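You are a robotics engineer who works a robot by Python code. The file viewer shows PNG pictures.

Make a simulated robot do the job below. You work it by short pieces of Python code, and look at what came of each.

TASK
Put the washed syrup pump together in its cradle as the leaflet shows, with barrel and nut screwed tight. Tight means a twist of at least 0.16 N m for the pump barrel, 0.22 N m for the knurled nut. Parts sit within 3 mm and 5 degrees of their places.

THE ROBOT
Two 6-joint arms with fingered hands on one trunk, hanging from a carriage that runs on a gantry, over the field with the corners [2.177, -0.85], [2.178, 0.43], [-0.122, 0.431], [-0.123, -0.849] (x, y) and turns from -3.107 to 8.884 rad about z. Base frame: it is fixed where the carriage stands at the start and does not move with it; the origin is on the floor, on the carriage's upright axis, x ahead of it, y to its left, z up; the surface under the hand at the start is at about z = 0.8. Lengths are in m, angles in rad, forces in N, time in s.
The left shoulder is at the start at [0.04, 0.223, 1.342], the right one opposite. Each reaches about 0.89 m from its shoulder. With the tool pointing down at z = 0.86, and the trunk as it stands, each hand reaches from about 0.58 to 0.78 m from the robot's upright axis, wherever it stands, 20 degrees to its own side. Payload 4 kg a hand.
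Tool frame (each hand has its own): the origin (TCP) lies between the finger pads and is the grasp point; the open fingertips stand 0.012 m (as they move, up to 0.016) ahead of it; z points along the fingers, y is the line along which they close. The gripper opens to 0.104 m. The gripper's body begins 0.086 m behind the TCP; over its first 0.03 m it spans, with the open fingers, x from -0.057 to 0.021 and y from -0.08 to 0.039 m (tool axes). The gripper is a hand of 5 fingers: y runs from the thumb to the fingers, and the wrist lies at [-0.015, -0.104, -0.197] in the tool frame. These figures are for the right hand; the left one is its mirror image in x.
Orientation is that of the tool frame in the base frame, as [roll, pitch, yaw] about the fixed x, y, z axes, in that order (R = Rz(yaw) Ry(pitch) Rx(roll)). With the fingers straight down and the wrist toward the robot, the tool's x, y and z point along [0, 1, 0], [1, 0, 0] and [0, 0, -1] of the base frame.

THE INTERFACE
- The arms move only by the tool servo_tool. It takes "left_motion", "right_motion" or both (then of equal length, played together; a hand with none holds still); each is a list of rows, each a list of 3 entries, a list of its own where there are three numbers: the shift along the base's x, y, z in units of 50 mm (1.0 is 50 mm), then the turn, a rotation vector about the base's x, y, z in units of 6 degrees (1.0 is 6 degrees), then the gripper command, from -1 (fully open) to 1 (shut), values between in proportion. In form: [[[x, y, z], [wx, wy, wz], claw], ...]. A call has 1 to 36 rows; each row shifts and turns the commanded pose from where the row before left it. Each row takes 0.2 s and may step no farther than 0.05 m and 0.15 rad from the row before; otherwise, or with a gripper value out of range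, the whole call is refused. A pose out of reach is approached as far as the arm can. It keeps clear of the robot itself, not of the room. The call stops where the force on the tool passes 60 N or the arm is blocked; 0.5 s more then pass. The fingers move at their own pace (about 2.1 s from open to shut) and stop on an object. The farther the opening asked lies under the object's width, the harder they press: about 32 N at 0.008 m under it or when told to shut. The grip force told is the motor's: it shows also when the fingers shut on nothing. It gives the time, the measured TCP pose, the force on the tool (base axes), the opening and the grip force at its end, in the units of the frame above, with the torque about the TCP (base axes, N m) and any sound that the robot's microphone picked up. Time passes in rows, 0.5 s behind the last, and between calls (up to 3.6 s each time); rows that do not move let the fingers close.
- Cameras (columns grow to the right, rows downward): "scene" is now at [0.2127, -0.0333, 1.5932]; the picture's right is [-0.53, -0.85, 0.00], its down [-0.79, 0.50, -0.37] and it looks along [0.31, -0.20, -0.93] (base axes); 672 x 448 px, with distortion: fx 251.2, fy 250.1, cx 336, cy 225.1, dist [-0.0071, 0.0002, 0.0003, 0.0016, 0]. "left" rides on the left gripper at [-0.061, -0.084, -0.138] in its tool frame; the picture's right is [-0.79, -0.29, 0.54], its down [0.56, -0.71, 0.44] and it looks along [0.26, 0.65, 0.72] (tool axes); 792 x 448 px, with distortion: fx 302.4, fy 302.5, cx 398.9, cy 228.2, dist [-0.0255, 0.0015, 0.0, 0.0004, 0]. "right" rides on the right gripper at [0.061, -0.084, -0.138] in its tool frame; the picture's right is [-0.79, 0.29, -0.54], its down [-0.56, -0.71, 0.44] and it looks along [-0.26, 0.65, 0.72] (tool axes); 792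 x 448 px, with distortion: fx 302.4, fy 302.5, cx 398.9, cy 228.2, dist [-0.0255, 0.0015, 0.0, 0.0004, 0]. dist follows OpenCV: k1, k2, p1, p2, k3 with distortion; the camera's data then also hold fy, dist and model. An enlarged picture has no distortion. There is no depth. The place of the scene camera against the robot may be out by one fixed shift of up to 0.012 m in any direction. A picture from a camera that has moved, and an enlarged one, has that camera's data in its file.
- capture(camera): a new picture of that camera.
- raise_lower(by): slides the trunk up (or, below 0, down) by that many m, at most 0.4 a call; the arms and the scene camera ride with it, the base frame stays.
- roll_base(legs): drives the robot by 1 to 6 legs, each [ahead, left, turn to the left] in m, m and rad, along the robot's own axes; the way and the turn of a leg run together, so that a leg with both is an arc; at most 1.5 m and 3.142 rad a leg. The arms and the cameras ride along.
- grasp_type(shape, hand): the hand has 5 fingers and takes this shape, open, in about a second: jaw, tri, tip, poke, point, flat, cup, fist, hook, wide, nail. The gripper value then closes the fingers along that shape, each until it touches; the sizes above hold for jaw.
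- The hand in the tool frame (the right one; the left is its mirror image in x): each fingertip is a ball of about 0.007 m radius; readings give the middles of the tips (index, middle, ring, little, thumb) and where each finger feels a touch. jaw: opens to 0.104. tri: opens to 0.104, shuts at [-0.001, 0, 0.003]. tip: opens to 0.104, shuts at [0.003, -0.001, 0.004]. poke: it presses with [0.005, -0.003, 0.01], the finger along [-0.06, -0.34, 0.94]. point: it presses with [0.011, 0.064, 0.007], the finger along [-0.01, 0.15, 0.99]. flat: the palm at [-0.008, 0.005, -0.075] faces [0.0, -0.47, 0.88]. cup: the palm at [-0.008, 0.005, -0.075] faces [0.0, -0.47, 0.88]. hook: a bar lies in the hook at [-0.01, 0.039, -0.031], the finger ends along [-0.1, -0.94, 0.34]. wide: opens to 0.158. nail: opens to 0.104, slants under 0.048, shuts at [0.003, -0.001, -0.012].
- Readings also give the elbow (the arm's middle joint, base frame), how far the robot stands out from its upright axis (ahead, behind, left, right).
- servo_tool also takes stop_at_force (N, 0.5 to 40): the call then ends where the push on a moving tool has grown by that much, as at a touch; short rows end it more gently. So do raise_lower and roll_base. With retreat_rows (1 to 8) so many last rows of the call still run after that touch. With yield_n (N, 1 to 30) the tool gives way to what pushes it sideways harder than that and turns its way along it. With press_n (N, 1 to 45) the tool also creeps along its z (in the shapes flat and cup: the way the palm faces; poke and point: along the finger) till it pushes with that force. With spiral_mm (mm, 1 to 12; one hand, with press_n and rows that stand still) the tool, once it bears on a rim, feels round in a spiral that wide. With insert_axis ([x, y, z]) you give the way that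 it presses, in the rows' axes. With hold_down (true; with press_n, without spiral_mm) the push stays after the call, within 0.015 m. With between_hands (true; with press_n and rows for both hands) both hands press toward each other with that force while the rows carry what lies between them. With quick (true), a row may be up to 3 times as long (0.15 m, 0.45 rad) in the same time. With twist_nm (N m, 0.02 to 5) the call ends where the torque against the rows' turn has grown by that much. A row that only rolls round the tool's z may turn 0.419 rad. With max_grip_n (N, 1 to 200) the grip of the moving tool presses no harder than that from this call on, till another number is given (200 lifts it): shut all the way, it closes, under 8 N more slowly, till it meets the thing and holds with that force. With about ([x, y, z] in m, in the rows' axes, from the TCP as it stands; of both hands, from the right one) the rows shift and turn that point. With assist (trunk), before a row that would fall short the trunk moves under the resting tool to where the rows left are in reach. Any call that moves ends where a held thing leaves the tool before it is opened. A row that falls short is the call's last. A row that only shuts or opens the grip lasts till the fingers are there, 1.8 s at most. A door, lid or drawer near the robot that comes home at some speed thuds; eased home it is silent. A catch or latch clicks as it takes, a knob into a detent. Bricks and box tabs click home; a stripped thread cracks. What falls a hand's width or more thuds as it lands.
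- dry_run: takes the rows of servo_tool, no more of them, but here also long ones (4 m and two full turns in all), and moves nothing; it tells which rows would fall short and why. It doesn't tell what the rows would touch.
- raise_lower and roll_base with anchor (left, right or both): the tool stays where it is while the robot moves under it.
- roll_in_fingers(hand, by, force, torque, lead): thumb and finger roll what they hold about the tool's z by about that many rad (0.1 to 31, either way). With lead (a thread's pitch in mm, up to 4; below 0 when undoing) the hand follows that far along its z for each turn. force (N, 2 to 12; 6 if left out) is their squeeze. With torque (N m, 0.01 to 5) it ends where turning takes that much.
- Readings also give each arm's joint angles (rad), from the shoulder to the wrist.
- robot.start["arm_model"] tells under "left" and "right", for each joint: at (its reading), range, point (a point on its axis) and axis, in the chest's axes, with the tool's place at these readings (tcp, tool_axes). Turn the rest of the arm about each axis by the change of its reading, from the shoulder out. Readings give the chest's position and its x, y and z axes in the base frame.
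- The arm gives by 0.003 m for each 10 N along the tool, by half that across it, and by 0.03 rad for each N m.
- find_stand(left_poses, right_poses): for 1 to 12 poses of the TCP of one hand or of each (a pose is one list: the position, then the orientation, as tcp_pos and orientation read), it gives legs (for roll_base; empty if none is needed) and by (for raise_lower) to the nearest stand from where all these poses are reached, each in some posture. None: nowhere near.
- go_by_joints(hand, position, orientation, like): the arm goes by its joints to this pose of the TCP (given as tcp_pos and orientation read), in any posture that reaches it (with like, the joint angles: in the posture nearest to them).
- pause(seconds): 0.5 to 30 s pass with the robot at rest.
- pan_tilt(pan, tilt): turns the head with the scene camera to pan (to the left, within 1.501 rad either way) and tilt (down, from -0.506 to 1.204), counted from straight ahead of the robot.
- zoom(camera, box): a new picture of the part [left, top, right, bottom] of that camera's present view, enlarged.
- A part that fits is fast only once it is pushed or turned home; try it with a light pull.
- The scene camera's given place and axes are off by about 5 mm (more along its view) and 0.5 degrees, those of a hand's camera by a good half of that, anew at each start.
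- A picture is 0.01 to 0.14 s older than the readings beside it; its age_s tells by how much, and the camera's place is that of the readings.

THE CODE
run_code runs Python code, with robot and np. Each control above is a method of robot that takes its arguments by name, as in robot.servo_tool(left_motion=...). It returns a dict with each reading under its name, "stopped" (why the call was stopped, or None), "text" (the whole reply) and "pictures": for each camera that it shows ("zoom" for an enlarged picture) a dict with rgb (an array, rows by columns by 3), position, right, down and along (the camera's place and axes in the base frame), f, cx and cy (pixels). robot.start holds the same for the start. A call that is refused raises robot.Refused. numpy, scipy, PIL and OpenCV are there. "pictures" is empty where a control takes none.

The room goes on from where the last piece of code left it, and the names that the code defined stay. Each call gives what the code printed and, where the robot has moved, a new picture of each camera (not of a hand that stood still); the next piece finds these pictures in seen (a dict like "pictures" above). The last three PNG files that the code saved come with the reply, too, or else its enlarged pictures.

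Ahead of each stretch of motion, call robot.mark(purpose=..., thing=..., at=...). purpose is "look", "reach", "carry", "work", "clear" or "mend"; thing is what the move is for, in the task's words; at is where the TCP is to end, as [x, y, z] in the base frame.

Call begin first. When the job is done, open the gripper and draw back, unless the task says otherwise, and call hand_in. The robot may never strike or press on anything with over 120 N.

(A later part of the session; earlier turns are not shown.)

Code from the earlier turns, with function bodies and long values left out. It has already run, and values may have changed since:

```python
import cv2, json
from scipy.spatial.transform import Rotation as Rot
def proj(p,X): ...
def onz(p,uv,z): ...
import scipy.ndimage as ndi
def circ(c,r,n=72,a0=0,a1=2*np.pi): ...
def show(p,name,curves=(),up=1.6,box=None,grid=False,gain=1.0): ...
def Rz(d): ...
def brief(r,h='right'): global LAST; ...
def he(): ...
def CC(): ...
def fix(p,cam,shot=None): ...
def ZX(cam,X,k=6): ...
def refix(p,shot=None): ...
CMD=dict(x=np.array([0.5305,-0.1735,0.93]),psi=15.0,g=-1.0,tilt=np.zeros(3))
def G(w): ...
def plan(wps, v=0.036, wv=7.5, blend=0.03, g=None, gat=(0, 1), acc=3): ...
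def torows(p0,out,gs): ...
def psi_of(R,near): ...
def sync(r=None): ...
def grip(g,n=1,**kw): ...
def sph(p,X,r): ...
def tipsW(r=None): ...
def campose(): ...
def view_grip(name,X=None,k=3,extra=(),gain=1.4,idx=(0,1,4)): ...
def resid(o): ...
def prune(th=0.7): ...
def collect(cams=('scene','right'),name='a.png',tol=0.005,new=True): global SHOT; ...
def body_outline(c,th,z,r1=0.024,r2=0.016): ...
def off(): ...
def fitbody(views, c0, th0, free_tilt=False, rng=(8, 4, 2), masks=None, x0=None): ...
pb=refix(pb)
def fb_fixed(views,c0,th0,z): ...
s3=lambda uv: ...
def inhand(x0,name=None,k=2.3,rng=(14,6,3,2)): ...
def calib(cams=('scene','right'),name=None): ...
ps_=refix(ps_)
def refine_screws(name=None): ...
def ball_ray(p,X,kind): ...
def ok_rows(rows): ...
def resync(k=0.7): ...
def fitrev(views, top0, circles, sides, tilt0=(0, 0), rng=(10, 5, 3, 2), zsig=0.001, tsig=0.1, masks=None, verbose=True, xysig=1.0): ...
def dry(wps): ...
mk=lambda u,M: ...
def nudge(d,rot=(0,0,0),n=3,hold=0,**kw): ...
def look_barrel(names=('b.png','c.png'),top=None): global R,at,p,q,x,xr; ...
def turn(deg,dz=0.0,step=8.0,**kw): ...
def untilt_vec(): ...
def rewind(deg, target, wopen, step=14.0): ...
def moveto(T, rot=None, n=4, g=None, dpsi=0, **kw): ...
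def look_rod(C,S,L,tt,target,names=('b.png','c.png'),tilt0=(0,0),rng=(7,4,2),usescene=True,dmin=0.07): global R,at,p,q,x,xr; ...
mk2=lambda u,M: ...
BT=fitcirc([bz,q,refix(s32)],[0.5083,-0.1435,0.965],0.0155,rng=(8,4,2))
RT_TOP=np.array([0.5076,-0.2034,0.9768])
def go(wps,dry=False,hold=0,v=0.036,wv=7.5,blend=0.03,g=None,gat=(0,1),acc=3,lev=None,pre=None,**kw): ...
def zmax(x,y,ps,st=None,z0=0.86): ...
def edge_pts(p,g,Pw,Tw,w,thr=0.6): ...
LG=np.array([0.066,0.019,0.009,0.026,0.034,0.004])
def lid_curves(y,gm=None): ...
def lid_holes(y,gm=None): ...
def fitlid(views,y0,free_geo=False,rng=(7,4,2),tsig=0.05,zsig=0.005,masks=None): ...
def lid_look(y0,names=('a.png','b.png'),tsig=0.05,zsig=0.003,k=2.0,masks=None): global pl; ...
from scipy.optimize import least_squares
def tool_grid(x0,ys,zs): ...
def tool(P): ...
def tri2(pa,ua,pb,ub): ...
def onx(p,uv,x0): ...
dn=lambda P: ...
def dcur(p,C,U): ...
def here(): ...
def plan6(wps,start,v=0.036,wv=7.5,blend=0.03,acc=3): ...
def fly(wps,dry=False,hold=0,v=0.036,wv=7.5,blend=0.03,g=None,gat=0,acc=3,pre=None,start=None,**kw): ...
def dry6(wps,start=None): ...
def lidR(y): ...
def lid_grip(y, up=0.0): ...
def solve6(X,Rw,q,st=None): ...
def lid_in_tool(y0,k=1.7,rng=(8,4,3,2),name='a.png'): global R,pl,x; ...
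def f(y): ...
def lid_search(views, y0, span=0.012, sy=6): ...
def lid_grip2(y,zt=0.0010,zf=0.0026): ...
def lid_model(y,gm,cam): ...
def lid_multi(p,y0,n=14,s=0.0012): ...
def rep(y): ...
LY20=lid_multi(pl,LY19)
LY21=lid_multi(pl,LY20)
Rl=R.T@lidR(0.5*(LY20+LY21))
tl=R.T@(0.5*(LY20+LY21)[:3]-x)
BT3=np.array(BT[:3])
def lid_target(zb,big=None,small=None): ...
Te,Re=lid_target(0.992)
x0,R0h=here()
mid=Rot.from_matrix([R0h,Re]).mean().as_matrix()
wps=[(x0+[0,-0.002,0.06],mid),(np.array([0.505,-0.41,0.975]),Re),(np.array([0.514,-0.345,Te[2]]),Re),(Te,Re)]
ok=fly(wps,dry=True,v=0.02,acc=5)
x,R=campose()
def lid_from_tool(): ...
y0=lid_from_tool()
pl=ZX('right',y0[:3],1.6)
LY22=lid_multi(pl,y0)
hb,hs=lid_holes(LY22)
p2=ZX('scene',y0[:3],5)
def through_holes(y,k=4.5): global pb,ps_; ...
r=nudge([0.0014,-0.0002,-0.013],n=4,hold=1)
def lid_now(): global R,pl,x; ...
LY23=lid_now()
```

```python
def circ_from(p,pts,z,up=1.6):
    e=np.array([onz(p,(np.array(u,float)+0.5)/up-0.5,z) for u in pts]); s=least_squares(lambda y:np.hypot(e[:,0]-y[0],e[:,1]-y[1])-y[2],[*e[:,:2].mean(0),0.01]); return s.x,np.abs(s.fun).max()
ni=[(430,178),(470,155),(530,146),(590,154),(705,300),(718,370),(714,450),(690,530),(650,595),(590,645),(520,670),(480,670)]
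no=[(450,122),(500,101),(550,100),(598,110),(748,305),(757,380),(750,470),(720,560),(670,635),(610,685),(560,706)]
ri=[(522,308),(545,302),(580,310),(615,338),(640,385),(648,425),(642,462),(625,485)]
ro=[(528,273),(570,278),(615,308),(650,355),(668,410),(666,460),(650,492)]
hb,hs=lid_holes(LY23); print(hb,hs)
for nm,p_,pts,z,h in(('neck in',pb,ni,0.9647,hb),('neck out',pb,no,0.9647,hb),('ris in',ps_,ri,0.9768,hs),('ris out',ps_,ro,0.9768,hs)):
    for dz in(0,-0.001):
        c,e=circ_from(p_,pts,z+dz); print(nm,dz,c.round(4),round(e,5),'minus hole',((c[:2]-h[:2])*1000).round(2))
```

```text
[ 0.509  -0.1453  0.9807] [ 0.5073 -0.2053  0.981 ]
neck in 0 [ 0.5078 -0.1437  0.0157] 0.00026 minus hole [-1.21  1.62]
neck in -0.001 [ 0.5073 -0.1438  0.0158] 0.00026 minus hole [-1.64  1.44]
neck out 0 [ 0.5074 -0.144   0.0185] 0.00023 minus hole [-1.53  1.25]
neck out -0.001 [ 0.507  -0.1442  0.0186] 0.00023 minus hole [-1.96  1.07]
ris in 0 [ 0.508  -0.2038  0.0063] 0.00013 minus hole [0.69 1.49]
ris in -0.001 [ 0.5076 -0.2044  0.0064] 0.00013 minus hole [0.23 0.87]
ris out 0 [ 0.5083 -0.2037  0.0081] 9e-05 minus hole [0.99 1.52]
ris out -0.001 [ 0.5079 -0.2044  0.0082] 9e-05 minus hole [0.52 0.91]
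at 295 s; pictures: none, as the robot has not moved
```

```python
r=nudge([0.0003,0.0012,-0.002],rot=[0,0,1.9],n=3,hold=1)
BT3=np.array([0.5076,-0.1439,0.9647]); RT_TOP=np.array([0.5078,-0.2041,0.9768])
LY24=lid_now()
def auto_rims(y):
    hb,hs=lid_holes(y); out=[]
    for nm,p_,c0,rr,h,hr in(('neck',pb,BT3-[0,0,0.0005],0.0157,hb,1),('riser',ps_,RT_TOP-[0,0,0.0005],0.0063,hs,2)):
        g=ndi.gaussian_filter(np.asarray(p_['rgb']).astype(float),(1,1,0)); c=c0.copy(); cv=lid_curves(y)
        polys=[proj(p_,cv[hr]).astype(np.float32),proj(p_,cv[hr+3]).astype(np.float32)]
        for w in(14,8,4):
            A=np.linspace(0,2*np.pi,120,endpoint=False); E=np.stack([np.cos(A),np.sin(A),0*A],1); Tn=np.stack([-np.sin(A),np.cos(A),0*A],1)
            u=proj(p_,c+rr*E); t=proj(p_,c+rr*E+1e-4*Tn)-u; t/=np.linalg.norm(t,axis=1)[:,None]; n=np.stack([t[:,1],-t[:,0]],1); n*=np.sign(((u-proj(p_,c))*n).sum(1))[:,None]
            s=np.arange(-w,w+.01,.25); Q=u[:,None]+s[None,:,None]*n[:,None]; V=sum(ndi.map_coordinates(g[...,k],[Q[...,1],Q[...,0]],order=1,mode='nearest') for k in range(3)); D=np.gradient(V,axis=1); j=D.argmax(1); q_=Q[np.arange(len(A)),j]
            ok=(D.max(1)>1.5)&np.array([all(cv2.pointPolygonTest(P_,tuple(map(float,a)),True)>5 for P_ in polys) for a in q_])
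            if nm=='neck': ok&=~((q_[:,0]>365)&(q_[:,1]<190))
            so=least_squares(lambda z:((proj(p_,np.array([z[0],z[1],c[2]])+rr*E[ok])-q_[ok])*n[ok]).sum(1),c[:2],loss='cauchy',x_scale=1e-3); c[:2]=so.x
        print(nm,c.round(4),'n',ok.sum(),'med',np.median(abs(so.fun)).round(2),'minus hole mm',((c-h)*1000).round(2)); out.append(c-h)
    return out
e=auto_rims(LY24)
```

```text
t 295.9 stop None pos [0.5063, -0.2005, 0.982] psi -89.7 zaxis [-0.01 -0.01 -1.  ] F [0.9, 0.4, -1.2] T [-0.05, -0.04, 0.02] w 0.0675 gf 5.7
    right joints allow a turn about the tool's z of: [0.175, -3.84]
    right_touch: [[0.0079, 0.0347, 0.0045], [-0.0088, 0.0356, 0.0046], -, -, [0.0004, -0.0374, 0.0034]]
cost 130.9 n 629 rms 0.08 mm
right [-0.0028  0.0006  0.0005  0.0005  0.      0.0011] sd [0.0004 0.0003 0.0004 0.0009 0.001  0.0009]
cradle [ 0.508  -0.1697  0.8105] [0.0002 0.0002 0.0005] red [0.5897 0.0673 0.8083] blue [ 0.5882 -0.2533  0.8098]
shots {59: [0.3, 0.0, 0.1, -0.0, 1.0, 0.0], 60: [-0.4, -0.3, -0.1, 0.9, -1.3, 0.2], 61: [-0.3, 0.1, -0.1, -0.2, -1.0, -0.1]}
cam in tool [ 0.0625 -0.0838 -0.1371] [-0.6148  0.8273  2.4586]
score 119 [ 0.5076 -0.1702  0.9815] yaw -89.55 [-0.24  0.29]
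hole wall mid [ 0.     -0.0367  0.0012]
rim mid [0.0003 0.0363 0.0015]
lid normal in tool [-0.006  0.005 -1.   ] axis [0.004 1.    0.004]
big [-0.0002 -0.0003  0.0126] small [ 0.     -0.0001  0.0008]
neck [ 0.5082 -0.1441  0.9642] n 41 med 0.5 minus hole mm [  0.81   0.11 -13.14]
riser [ 0.5083 -0.2041  0.9763] n 77 med 0.72 minus hole mm [ 0.45  0.07 -1.29]
at 296 s; pictures: scene, a.png, b.png
```

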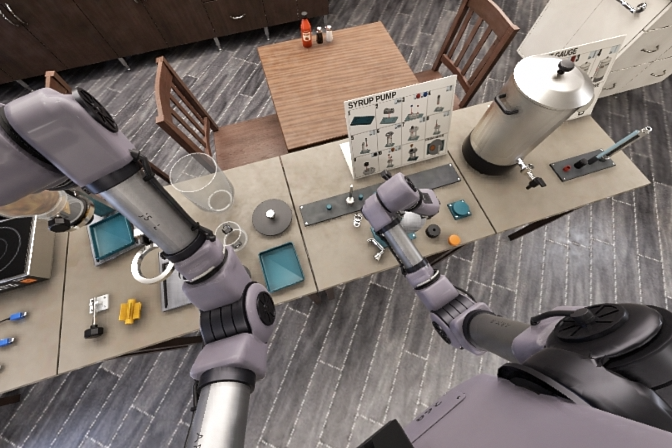

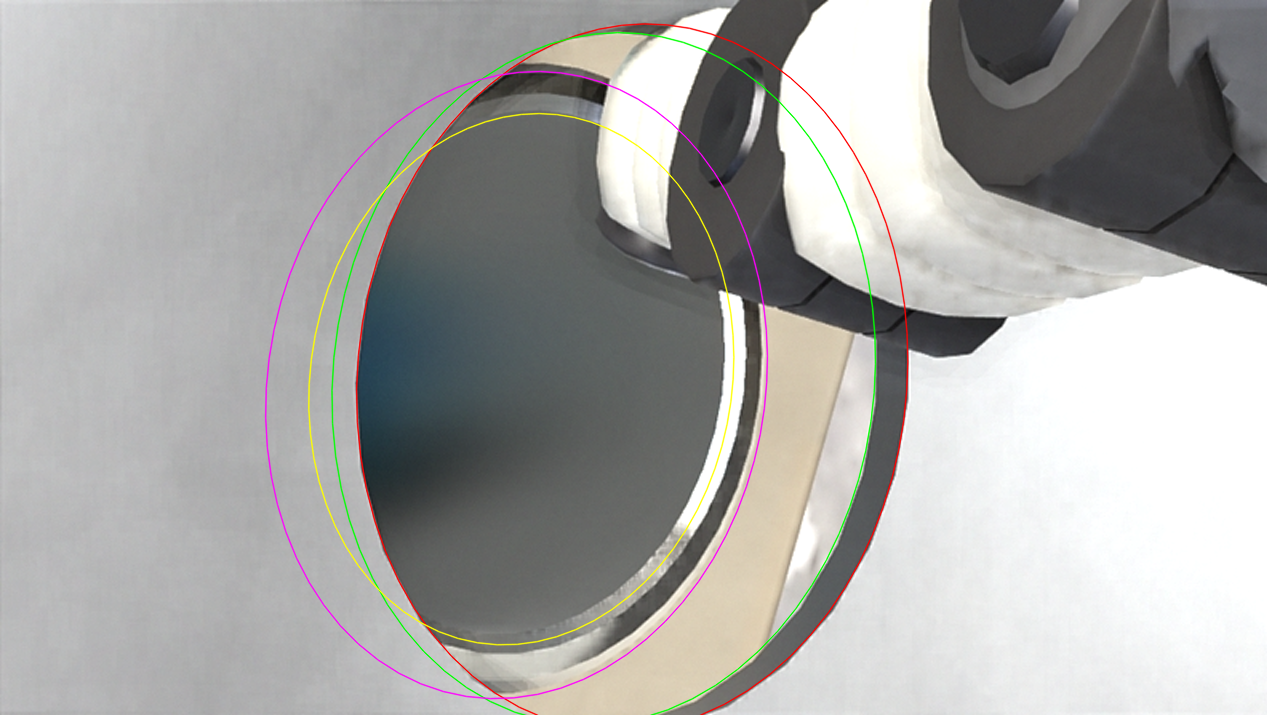

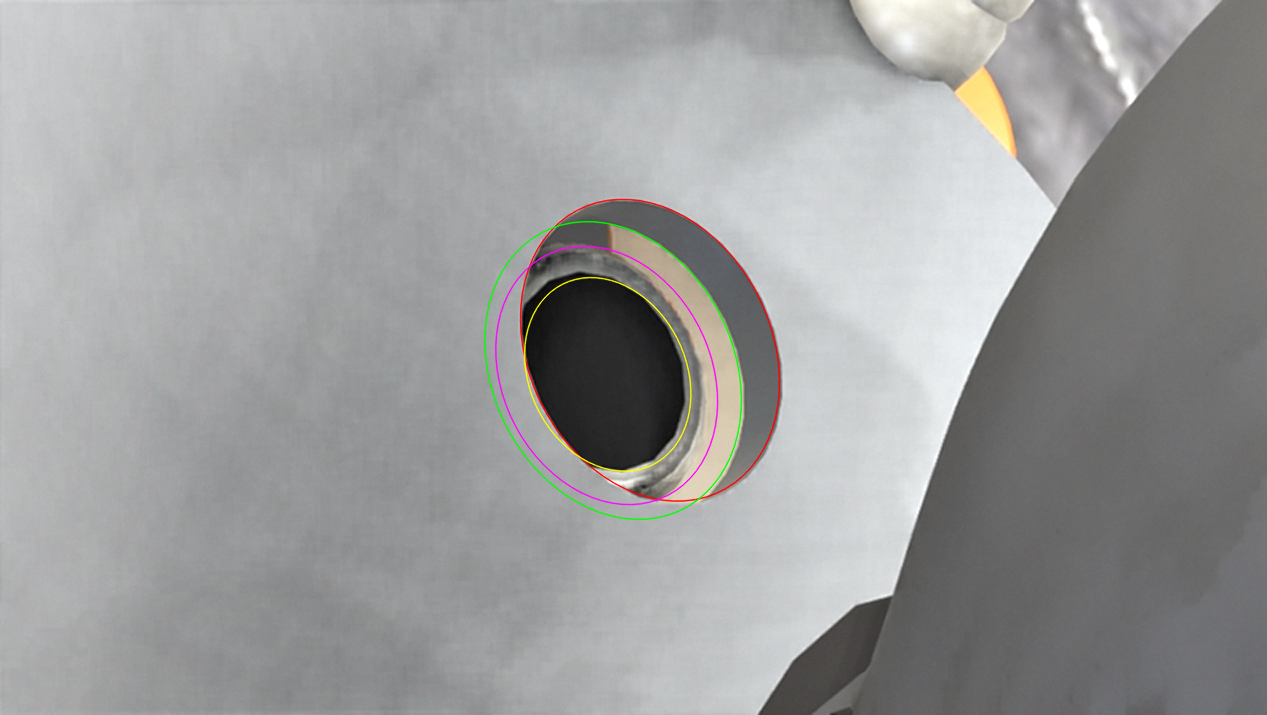

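```python
g=CMD['g']
rows=[[[0.0006/0.05,0,0],[0,0,-0.3/6],g]]+[[[0,0,-0.0014/0.05],[0,0,0],g]]*5+[[[0,0,0],[0,0,0],g]]
r=brief(robot.servo_tool(right_motion=rows,stop_at_force=2.5)); sync(r)
LY25=lid_now(); e=auto_rims(LY25)
```

```text
t 297.6 stop None pos [0.5076, -0.2005, 0.9744] psi -90.3 zaxis [-0.011 -0.008 -1.   ] F [0.5, 0.3, -0.4] T [-0.01, 0.01, 0.0] w 0.0675 gf 5.7
    right joints allow a turn about the tool's z of: [0.175, -3.84]
    right_touch: [[0.0078, 0.0347, 0.0043], [-0.0085, 0.035, 0.0038], -, -, [-0.0002, -0.0376, 0.0036]]
cost 131.2 n 634 rms 0.07 mm
right [-0.0028  0.0006  0.0005  0.0004 -0.      0.0011] sd [0.0004 0.0003 0.0004 0.0009 0.001  0.0009]
cradle [ 0.508  -0.1697  0.8105] [0.0002 0.0002 0.0005] red [0.5897 0.0673 0.8083] blue [ 0.5882 -0.2533  0.8097]
shots {59: [0.3, -0.0, 0.1, 0.0, 1.0, 0.0], 60: [-0.4, -0.3, -0.1, 0.9, -1.3, 0.2], 61: [-0.3, 0.1, -0.1, -0.2, -1.0, -0.1], 62: [0.0, 0.4, 0.0, -1.1, 0.2, -0.3]}
cam in tool [ 0.0623 -0.0847 -0.1386] [-0.6108  0.8319  2.4582]
score 82 [ 0.5082 -0.1696  0.976 ] yaw -91.47 [ 0.38 -0.77]
hole wall mid [-0.0005 -0.0368  0.0005]
rim mid [-0.0019  0.0362  0.0017]
lid normal in tool [-0.023  0.016 -1.   ] axis [-0.02   1.     0.016]
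big [0.0013 0.0003 0.0075] small [-0.0004  0.0006 -0.005 ]
neck [ 0.5076 -0.1439  0.9642] n 63 med 0.45 minus hole mm [-1.34 -0.39 -8.01]
riser [ 0.5076 -0.2044  0.9763] n 70 med 0.57 minus hole mm [ 0.26 -0.9   4.5 ]
at 298 s; pictures: scene, right, a.png, b.png
```

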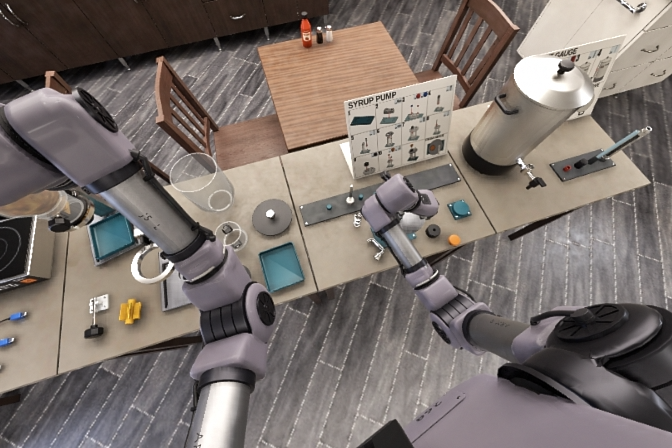

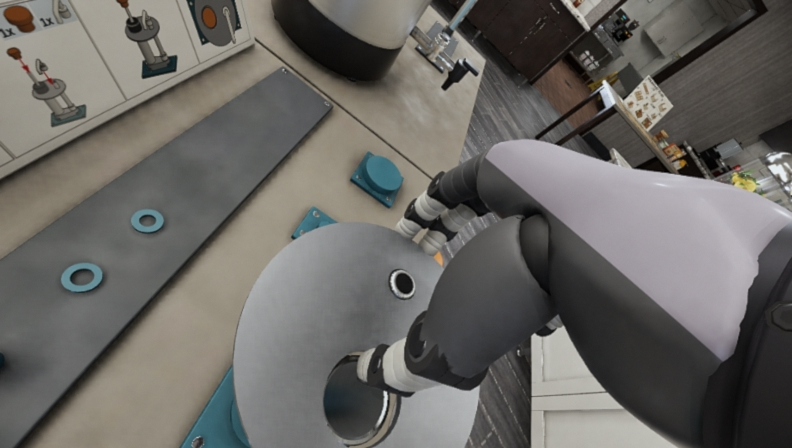

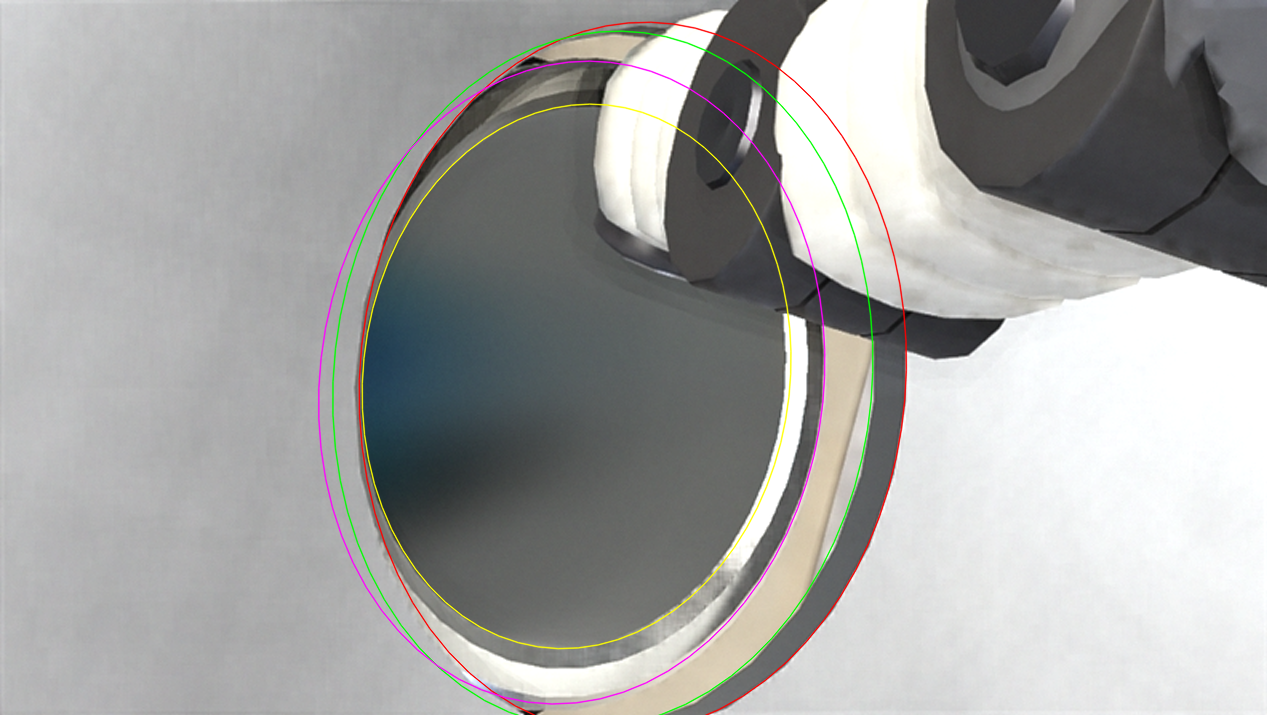

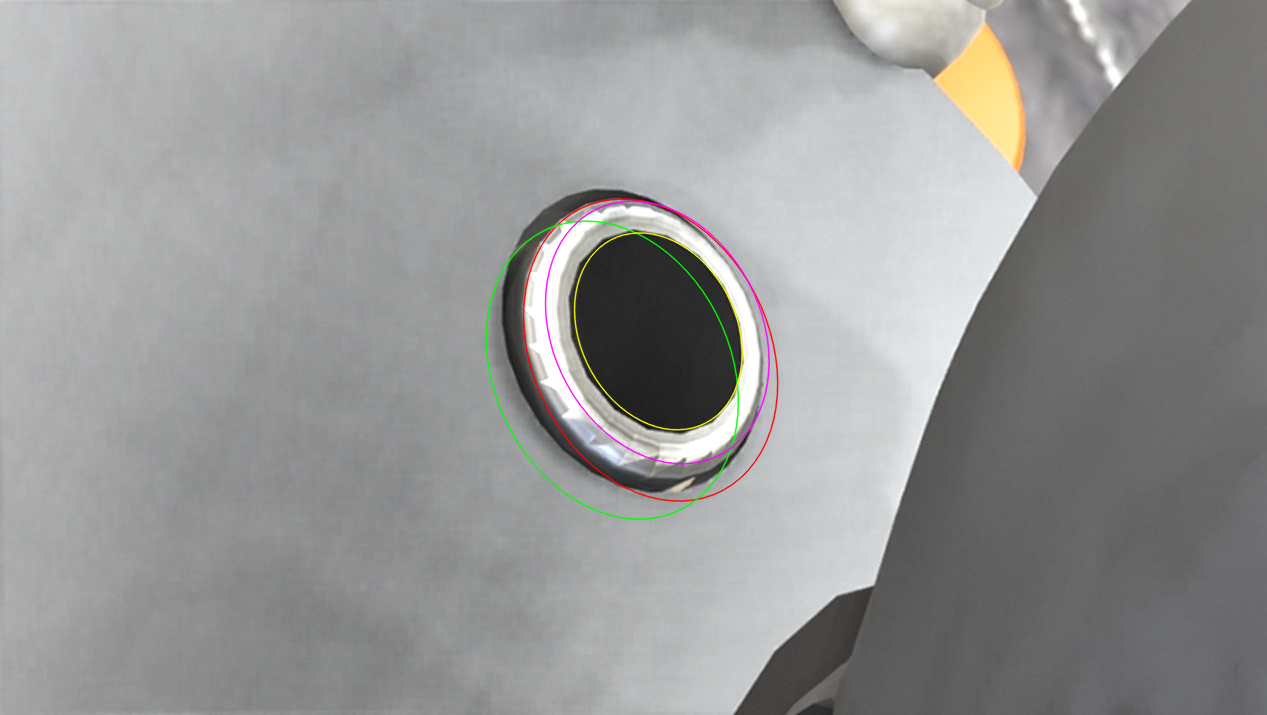

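```python
Rl=np.array(Rot.from_rotvec([0,0,0]).as_matrix())
ax=np.array([0.004,1,0.004]); ax/=np.linalg.norm(ax); nn=np.array([-0.006,0.005,-1.]); nn-=ax*(nn@ax); nn/=np.linalg.norm(nn); Rl=np.stack([ax,np.cross(nn,ax),nn],1)
tl=np.array([0.0,-0.0367,0.0012])+Rl@[0.007,0,0.002]
y0=lid_from_tool(); hb,hs=lid_holes(y0); print(y0, 'neck-hole',(np.array([0.5076,-0.1439,0.9647])-hb)*1000,'riser-hole',(np.array([0.5076,-0.2044,0.9768])-hs)*1000)
through_holes(y0)
```

```text
[  0.5089  -0.1697   0.9754 -90.0937  -0.005    0.0035] neck-hole [-1.2823 -0.2225 -6.5647] riser-hole [-1.1848 -0.7233  5.2378]
at 298 s; pictures: a.png, b.png
```

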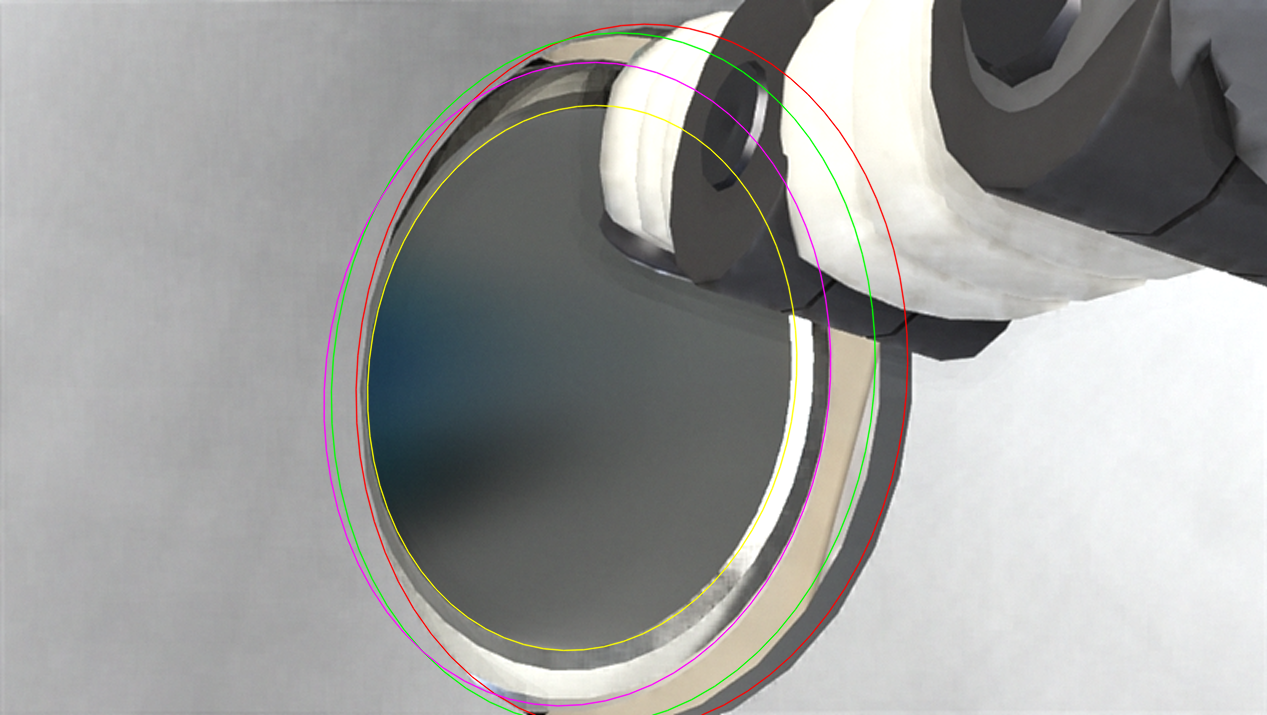

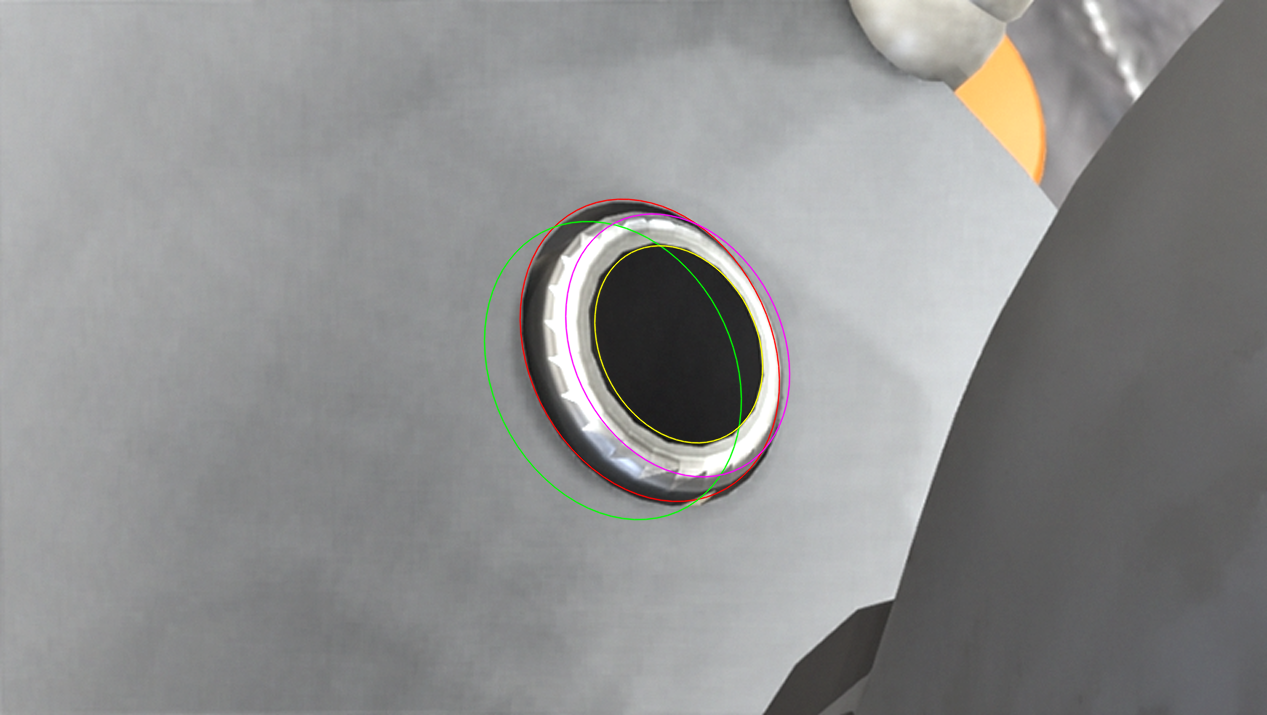

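```python
r=nudge([-0.0009,-0.0003,-0.002],n=2,hold=1,stop_at_force=2.5)
def lid_now2():
    global x,R,pl
    calib(); x,R=campose(); y=lid_from_tool(); through_holes(y)
    # slide the model so that the big hole's outline fits
    g=ndi.gaussian_filter(np.asarray(pb['rgb']).astype(float),(1,1,0)); hb,hs=lid_holes(y); c=hb.copy()
    cam=np.array(pb['position']); a0=np.arctan2(cam[1]-c[1],cam[0]-c[0]); A=a0+np.radians(np.linspace(100,165,30)); A2=a0+np.radians(np.linspace(-80,-20,30))
    top=hb+[0,0,0.004]; d=np.zeros(2)
    for w in(7,4):
        AA=np.concatenate([A,A2]); E=np.stack([np.cos(AA),np.sin(AA),0*AA],1); Tn=np.stack([-np.sin(AA),np.cos(AA),0*AA],1)
        ok,q_,n_,u_=edge_pts(pb,g,top+[*d,0]+LG[1]*E,Tn,w,1.0)
        d=least_squares(lambda z:((proj(pb,top+[*z,0]+LG[1]*E[ok])-q_[ok])*n_[ok]).sum(1),d,loss='cauchy',x_scale=1e-3).x
    print('big hole shift mm',(d*1000).round(2),ok.sum())
    e=auto_rims(y); print('neck - hole',((e[0][:2]-d)*1000).round(2)); return y
LY26=lid_now2()
```

```text
t 298.9 stop stopped in row 3 (right hand): the force on the tool changed by as much as was asked; the commanded pose now lies on the row's line, as far along as the tool got pos [0.5065, -0.2004, 0.9732] psi -90.3 zaxis [-0.011 -0.007 -1.   ] F [-0.2, 0.8, 0.1] T [0.09, 0.03, -0.04] w 0.0668 gf 6.2
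    right joints allow a turn about the tool's z of: [0.175, -3.84] | stopped in row 3 (right hand): the force on the tool changed by as much as was asked; the commanded pose now lies on the row's line, as far along as the tool got
    right_touch: [[0.0075, 0.0341, 0.0042], [-0.0084, 0.0341, 0.0033], -, -, [0.0003, -0.0381, 0.0045]]
drop [('p_nl', 'scene', 63, np.float64(1.3))]
cost 133.0 n 639 rms 0.08 mm
right [-0.0028  0.0006  0.0005  0.0004  0.0001  0.0012] sd [0.0004 0.0003 0.0004 0.0009 0.0009 0.0009]
cradle [ 0.508  -0.1697  0.8105] [0.0002 0.0002 0.0005] red [0.5898 0.0673 0.8083] blue [ 0.5882 -0.2533  0.8097]
shots {60: [-0.4, -0.3, -0.1, 0.9, -1.4, 0.2], 61: [-0.3, 0.1, -0.1, -0.2, -1.1, -0.1], 62: [0.0, 0.4, 0.0, -1.1, 0.1, -0.3], 63: [0.6, -0.3, 0.1, 0.9, 2.0, 0.3]}
cam in tool [ 0.0629 -0.0844 -0.1378] [-0.6109  0.8277  2.4593]
big hole shift mm [-0.07  0.54] 58
neck [ 0.5081 -0.1431  0.9642] n 51 med 1.71 minus hole mm [ 0.03  1.38 -5.64]
riser [ 0.508  -0.2042  0.9763] n 65 med 0.51 minus hole mm [0.02 0.29 6.24]
neck - hole [0.1  0.84]
at 299 s; pictures: scene, a.png, b.png
```

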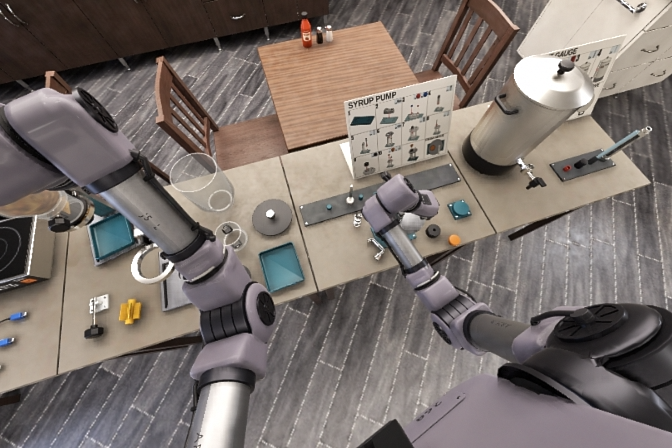

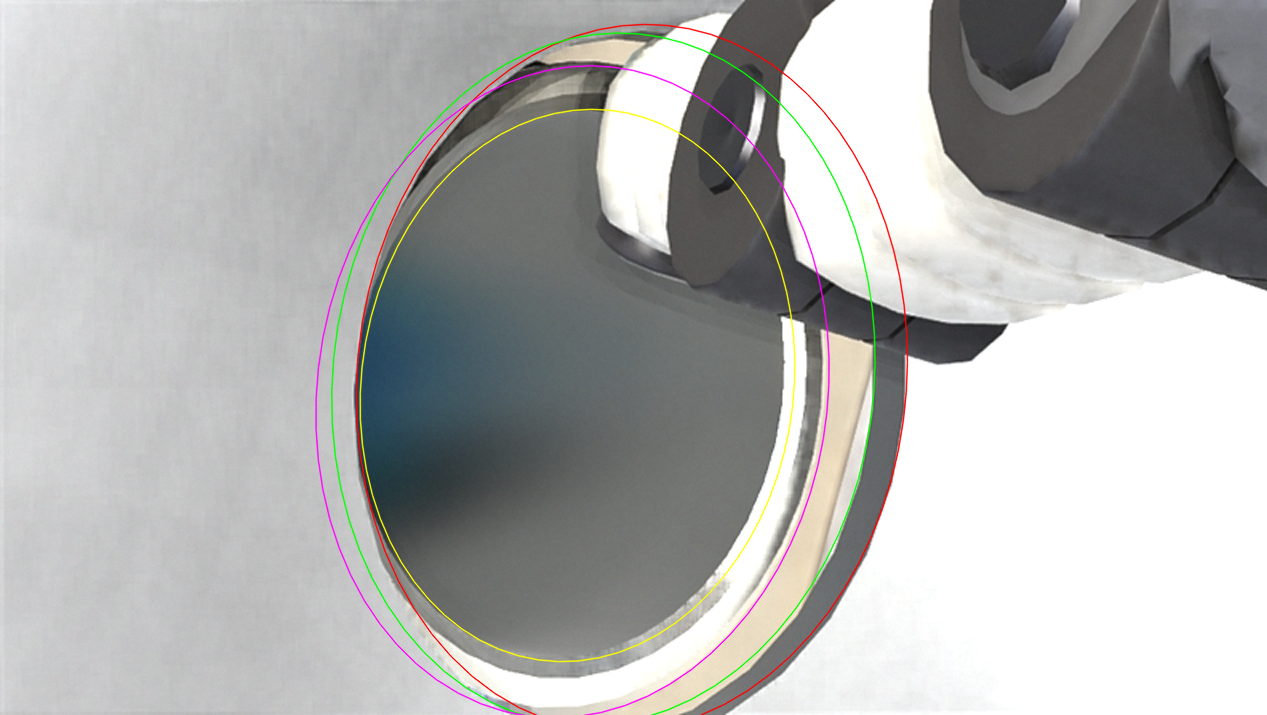

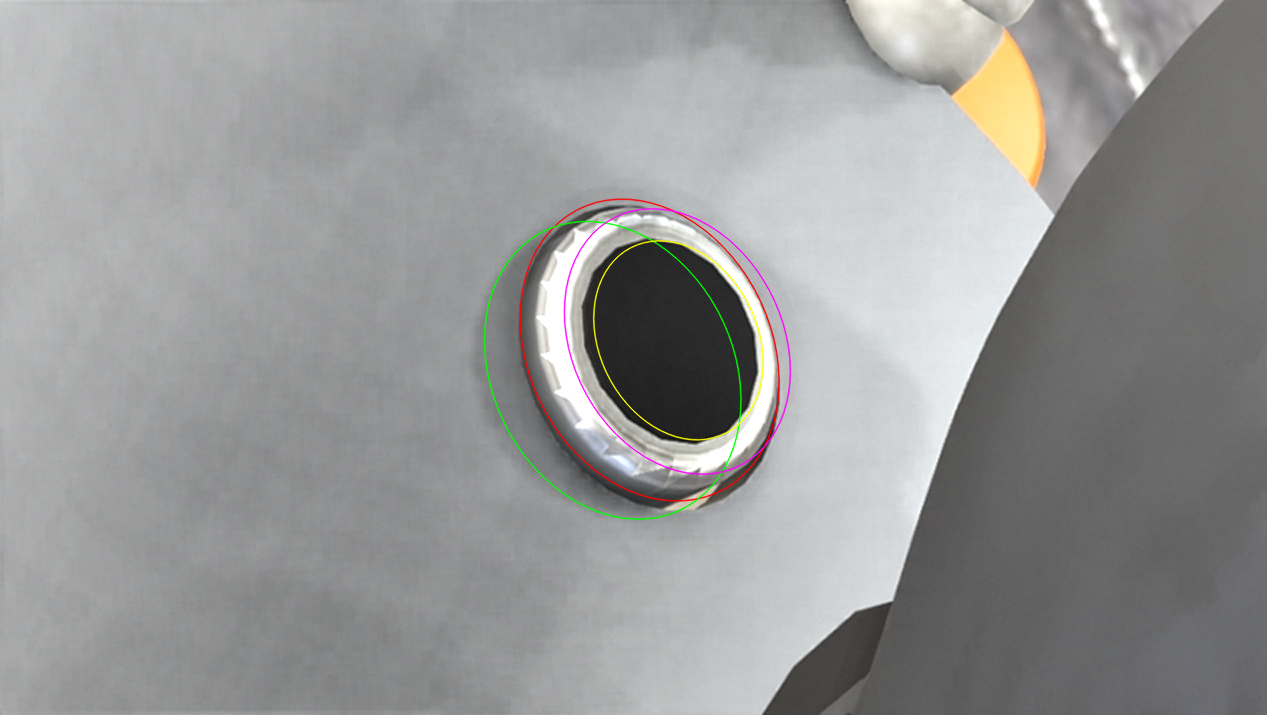

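```python
robot.mark(purpose="clear",thing="lid",at=[0.507,-0.2,0.973])
r=grip(G(0.088),n=3)
calib(); x,R=campose()
y0=np.array([0.5079,-0.17,0.947,-90,0,0]); pl=ZX('right',y0[:3],1.6); p2=ZX('scene',y0[:3],6)
show(pl,'a.png',lid_curves(y0)[:3],gain=1.15); show(p2,'b.png',lid_curves(y0)[:3],up=2)
```

```text
t 300.8 stop None pos [0.5063, -0.2007, 0.973] psi -90.3 zaxis [-0.011 -0.008 -1.   ] F [-0.4, -0.4, 0.7] T [-0.03, -0.02, 0.0] w 0.0888 gf 0.0
    right joints allow a turn about the tool's z of: [0.175, -3.84]
    right_mean force: [0.37, 0.27, 0.21]
    tips [[0.0102, 0.0512, 0.0037], [-0.0097, 0.0508, 0.0044], [-0.0259, -0.0075, -0.0563], [-0.0413, -0.0105, -0.0627], [-0.0005, -0.0517, 0.0034]]
cost 134.3 n 645 rms 0.07 mm
right [-0.0028  0.0006  0.0005  0.0005  0.0002  0.0012] sd [0.0004 0.0003 0.0004 0.0009 0.0009 0.0009]
cradle [ 0.5081 -0.1697  0.8105] [0.0002 0.0002 0.0005] red [0.5898 0.0673 0.8083] blue [ 0.5882 -0.2533  0.8098]
shots {61: [-0.4, 0.1, -0.1, -0.2, -1.2, -0.1], 62: [-0.0, 0.4, 0.0, -1.2, -0.0, -0.3], 63: [0.6, -0.3, 0.1, 0.9, 1.9, 0.3], 64: [0.6, -0.3, 0.3, 0.8, 1.7, 0.4]}
cam in tool [ 0.0629 -0.0846 -0.1376] [-0.611   0.8286  2.4586]
at 301 s; pictures: scene, right, a.png, b.png
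```

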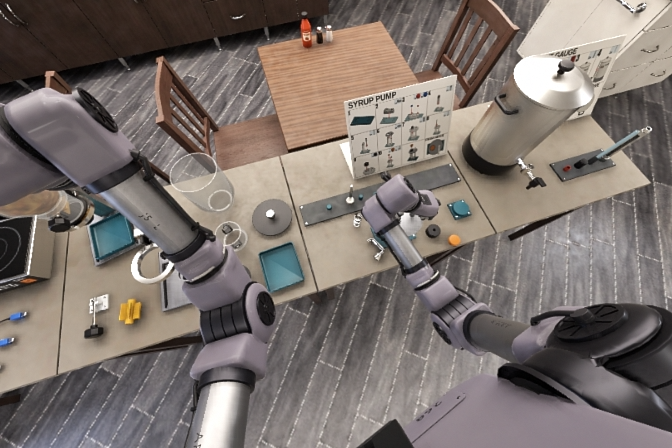

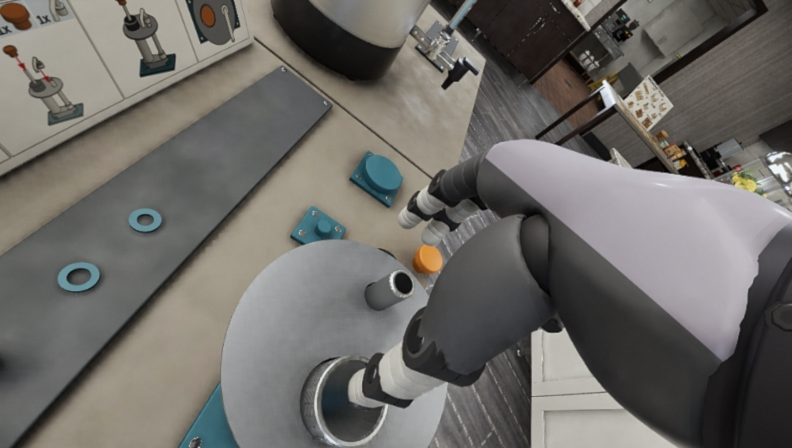

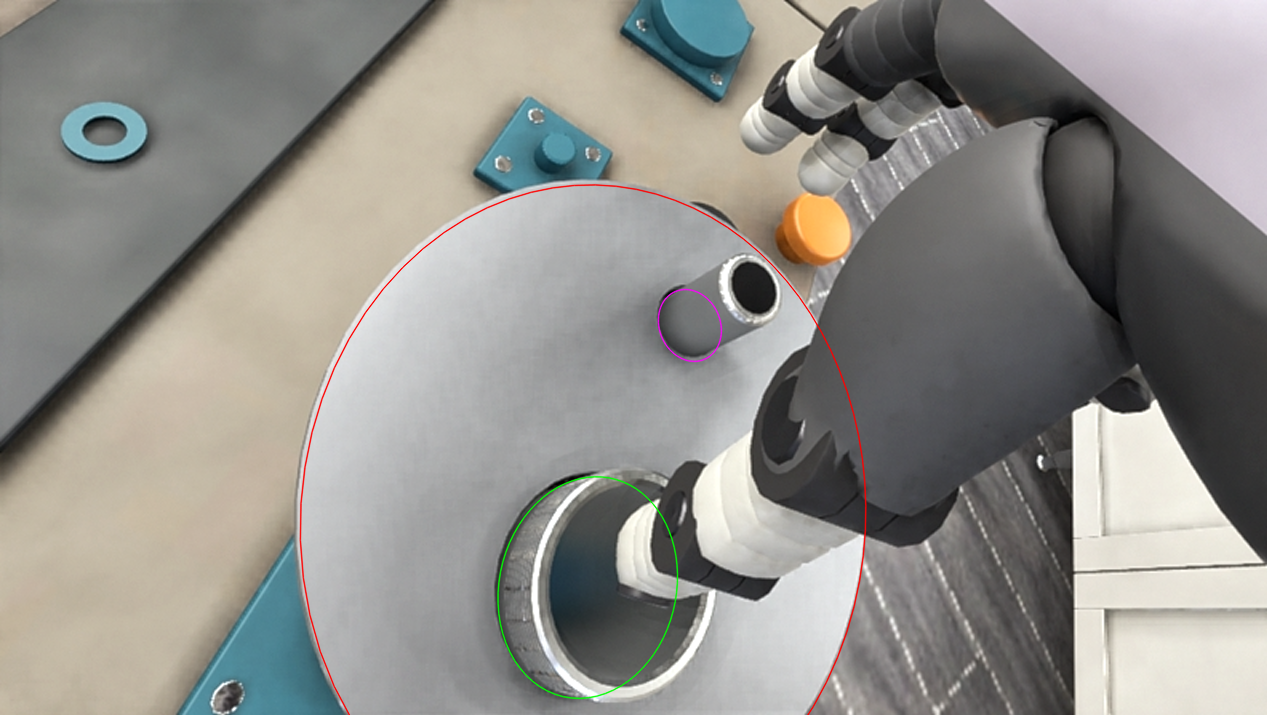

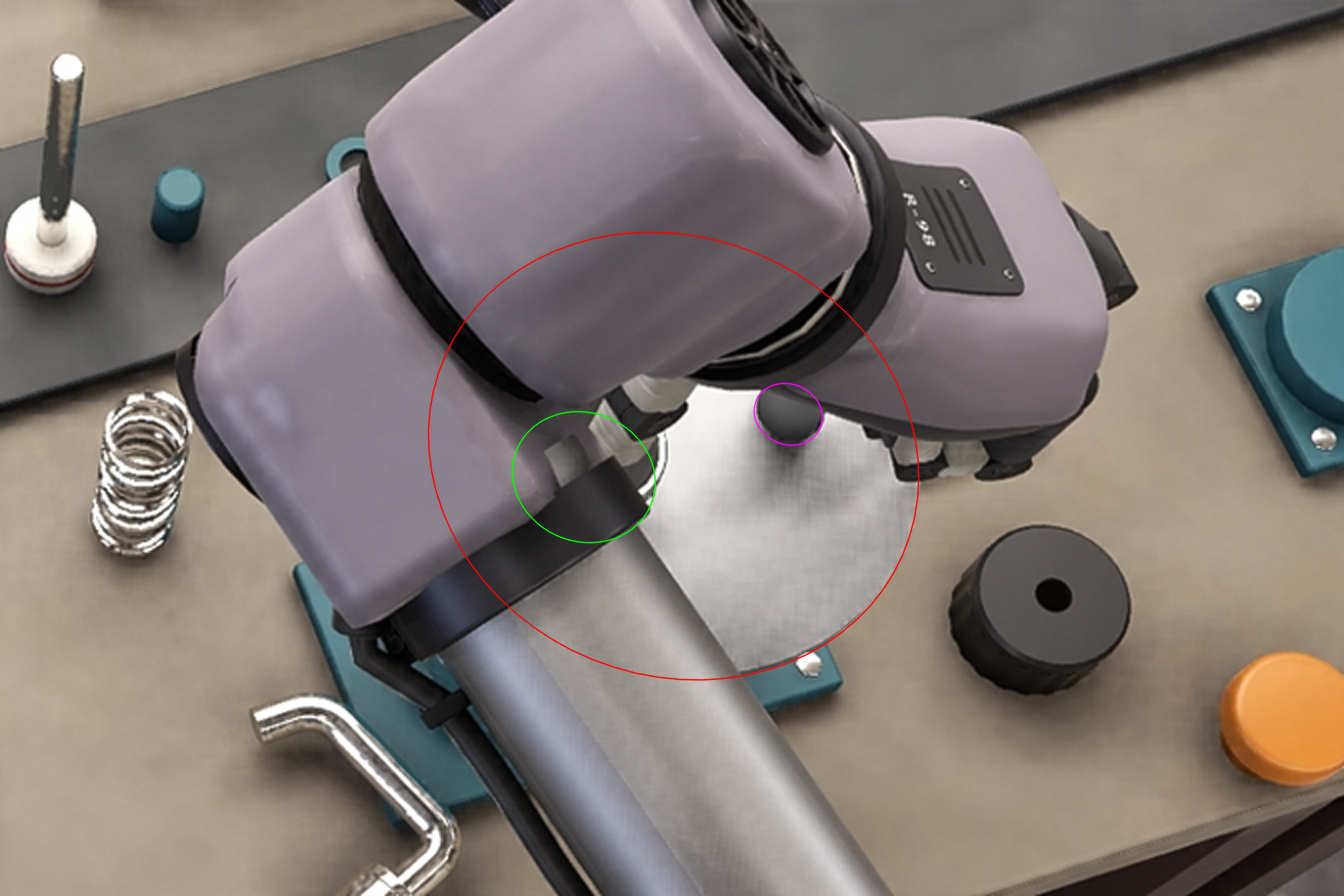

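```python
def rimfit(views,y0,tsig=0.1):
    y=np.array(y0,float)
    for w in(8,4,2):
        data=[]
        for p in views:
            g=ndi.gaussian_filter(np.asarray(p['rgb']).astype(float),(1,1,0)); Pw,Tw=lid_model(y,LG,p['position']); ok,q_,n_,u_=edge_pts(p,g,Pw[:90],Tw[:90],w); data.append((p,ok,q_[ok],n_[ok]))
        def f(z):
            r=np.concatenate([((proj(p,lid_model(z,LG,p['position'])[0][:90][ok])-q_)*n_).sum(1) for p,ok,q_,n_ in data]); return np.concatenate([np.sign(r)*np.sqrt(np.log1p(r*r)),[z[3]-y0[3]],z[4:]/tsig])
        y=least_squares(f,y,x_scale=[1e-3]*3+[1,0.01,0.01]).x
    print('lid',y[:3].round(4),np.degrees(y[4:]).round(2)); return y
LYF=rimfit([pl],y0)
BT3=np.array([0.5080,-0.1440,0.9647]); RT_TOP=np.array([0.5079,-0.2042,0.9768])
sync(); CMD['psi']=-90.3
SP=np.array([0.585,-0.052,0.875])
wps=[(0.507,-0.2,0.994,-86),(0.548,-0.125,1.0,-30),(0.584,-0.056,0.975,20),(0.585,-0.052,0.915,30)]
assert go(wps,dry=True,lev=untilt_vec())
robot.mark(purpose="reach",thing="spring",at=[0.585,-0.052,0.867])
r=go(wps,lev=untilt_vec(),g=G(0.05),gat=(0.3,1),blend=[0.012,0.03,0.03])
calib(); x,R=campose(); print(x,R[:,2])
p1=ZX('right',SP-[0,0,0.03],3); p2=ZX('scene',SP-[0,0,0.03],6)
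cv=[circ(SP,0.013),circ(SP-[0,0,0.072],0.013)]
show(p1,'a.png',cv,gain=1.1); show(p2,'b.png',cv+lid_curves(LYF)[:1],up=2)
```

```text
lid [ 0.509  -0.1704  0.9479] [ 0.05 -0.14]
20 rows every row is in reach
t 305.2 stop None pos [0.5849, -0.0508, 0.9156] psi 30.0 zaxis [-0.004  0.002 -1.   ] F [0.7, 0.5, 0.7] T [0.01, -0.01, 0.0] w 0.0493 gf 0.0
    right joints allow a turn about the tool's z of: [1.571, -2.094]
    off cmd mm [-0.1  1.2  0.6]
cost 135.2 n 653 rms 0.07 mm
right [-0.0028  0.0006  0.0005  0.0004  0.0002  0.0012] sd [0.0003 0.0003 0.0004 0.0009 0.0009 0.0008]
cradle [ 0.5081 -0.1697  0.8105] [0.0002 0.0002 0.0005] red [0.5898 0.0673 0.8083] blue [ 0.5882 -0.2533  0.8097]
shots {62: [-0.0, 0.4, 0.0, -1.2, -0.0, -0.3], 63: [0.6, -0.3, 0.1, 0.9, 1.9, 0.3], 64: [0.6, -0.3, 0.3, 0.8, 1.7, 0.4], 65: [0.2, 0.1, -0.4, -0.5, 0.3, 0.9]}
cam in tool [ 0.0603 -0.0831 -0.1374] [-0.6129  0.8257  2.4587]
[ 0.5854 -0.0519  0.9153] [-0.0056  0.0009 -1.    ]
at 305 s; pictures: scene, right, a.png, b.png
```

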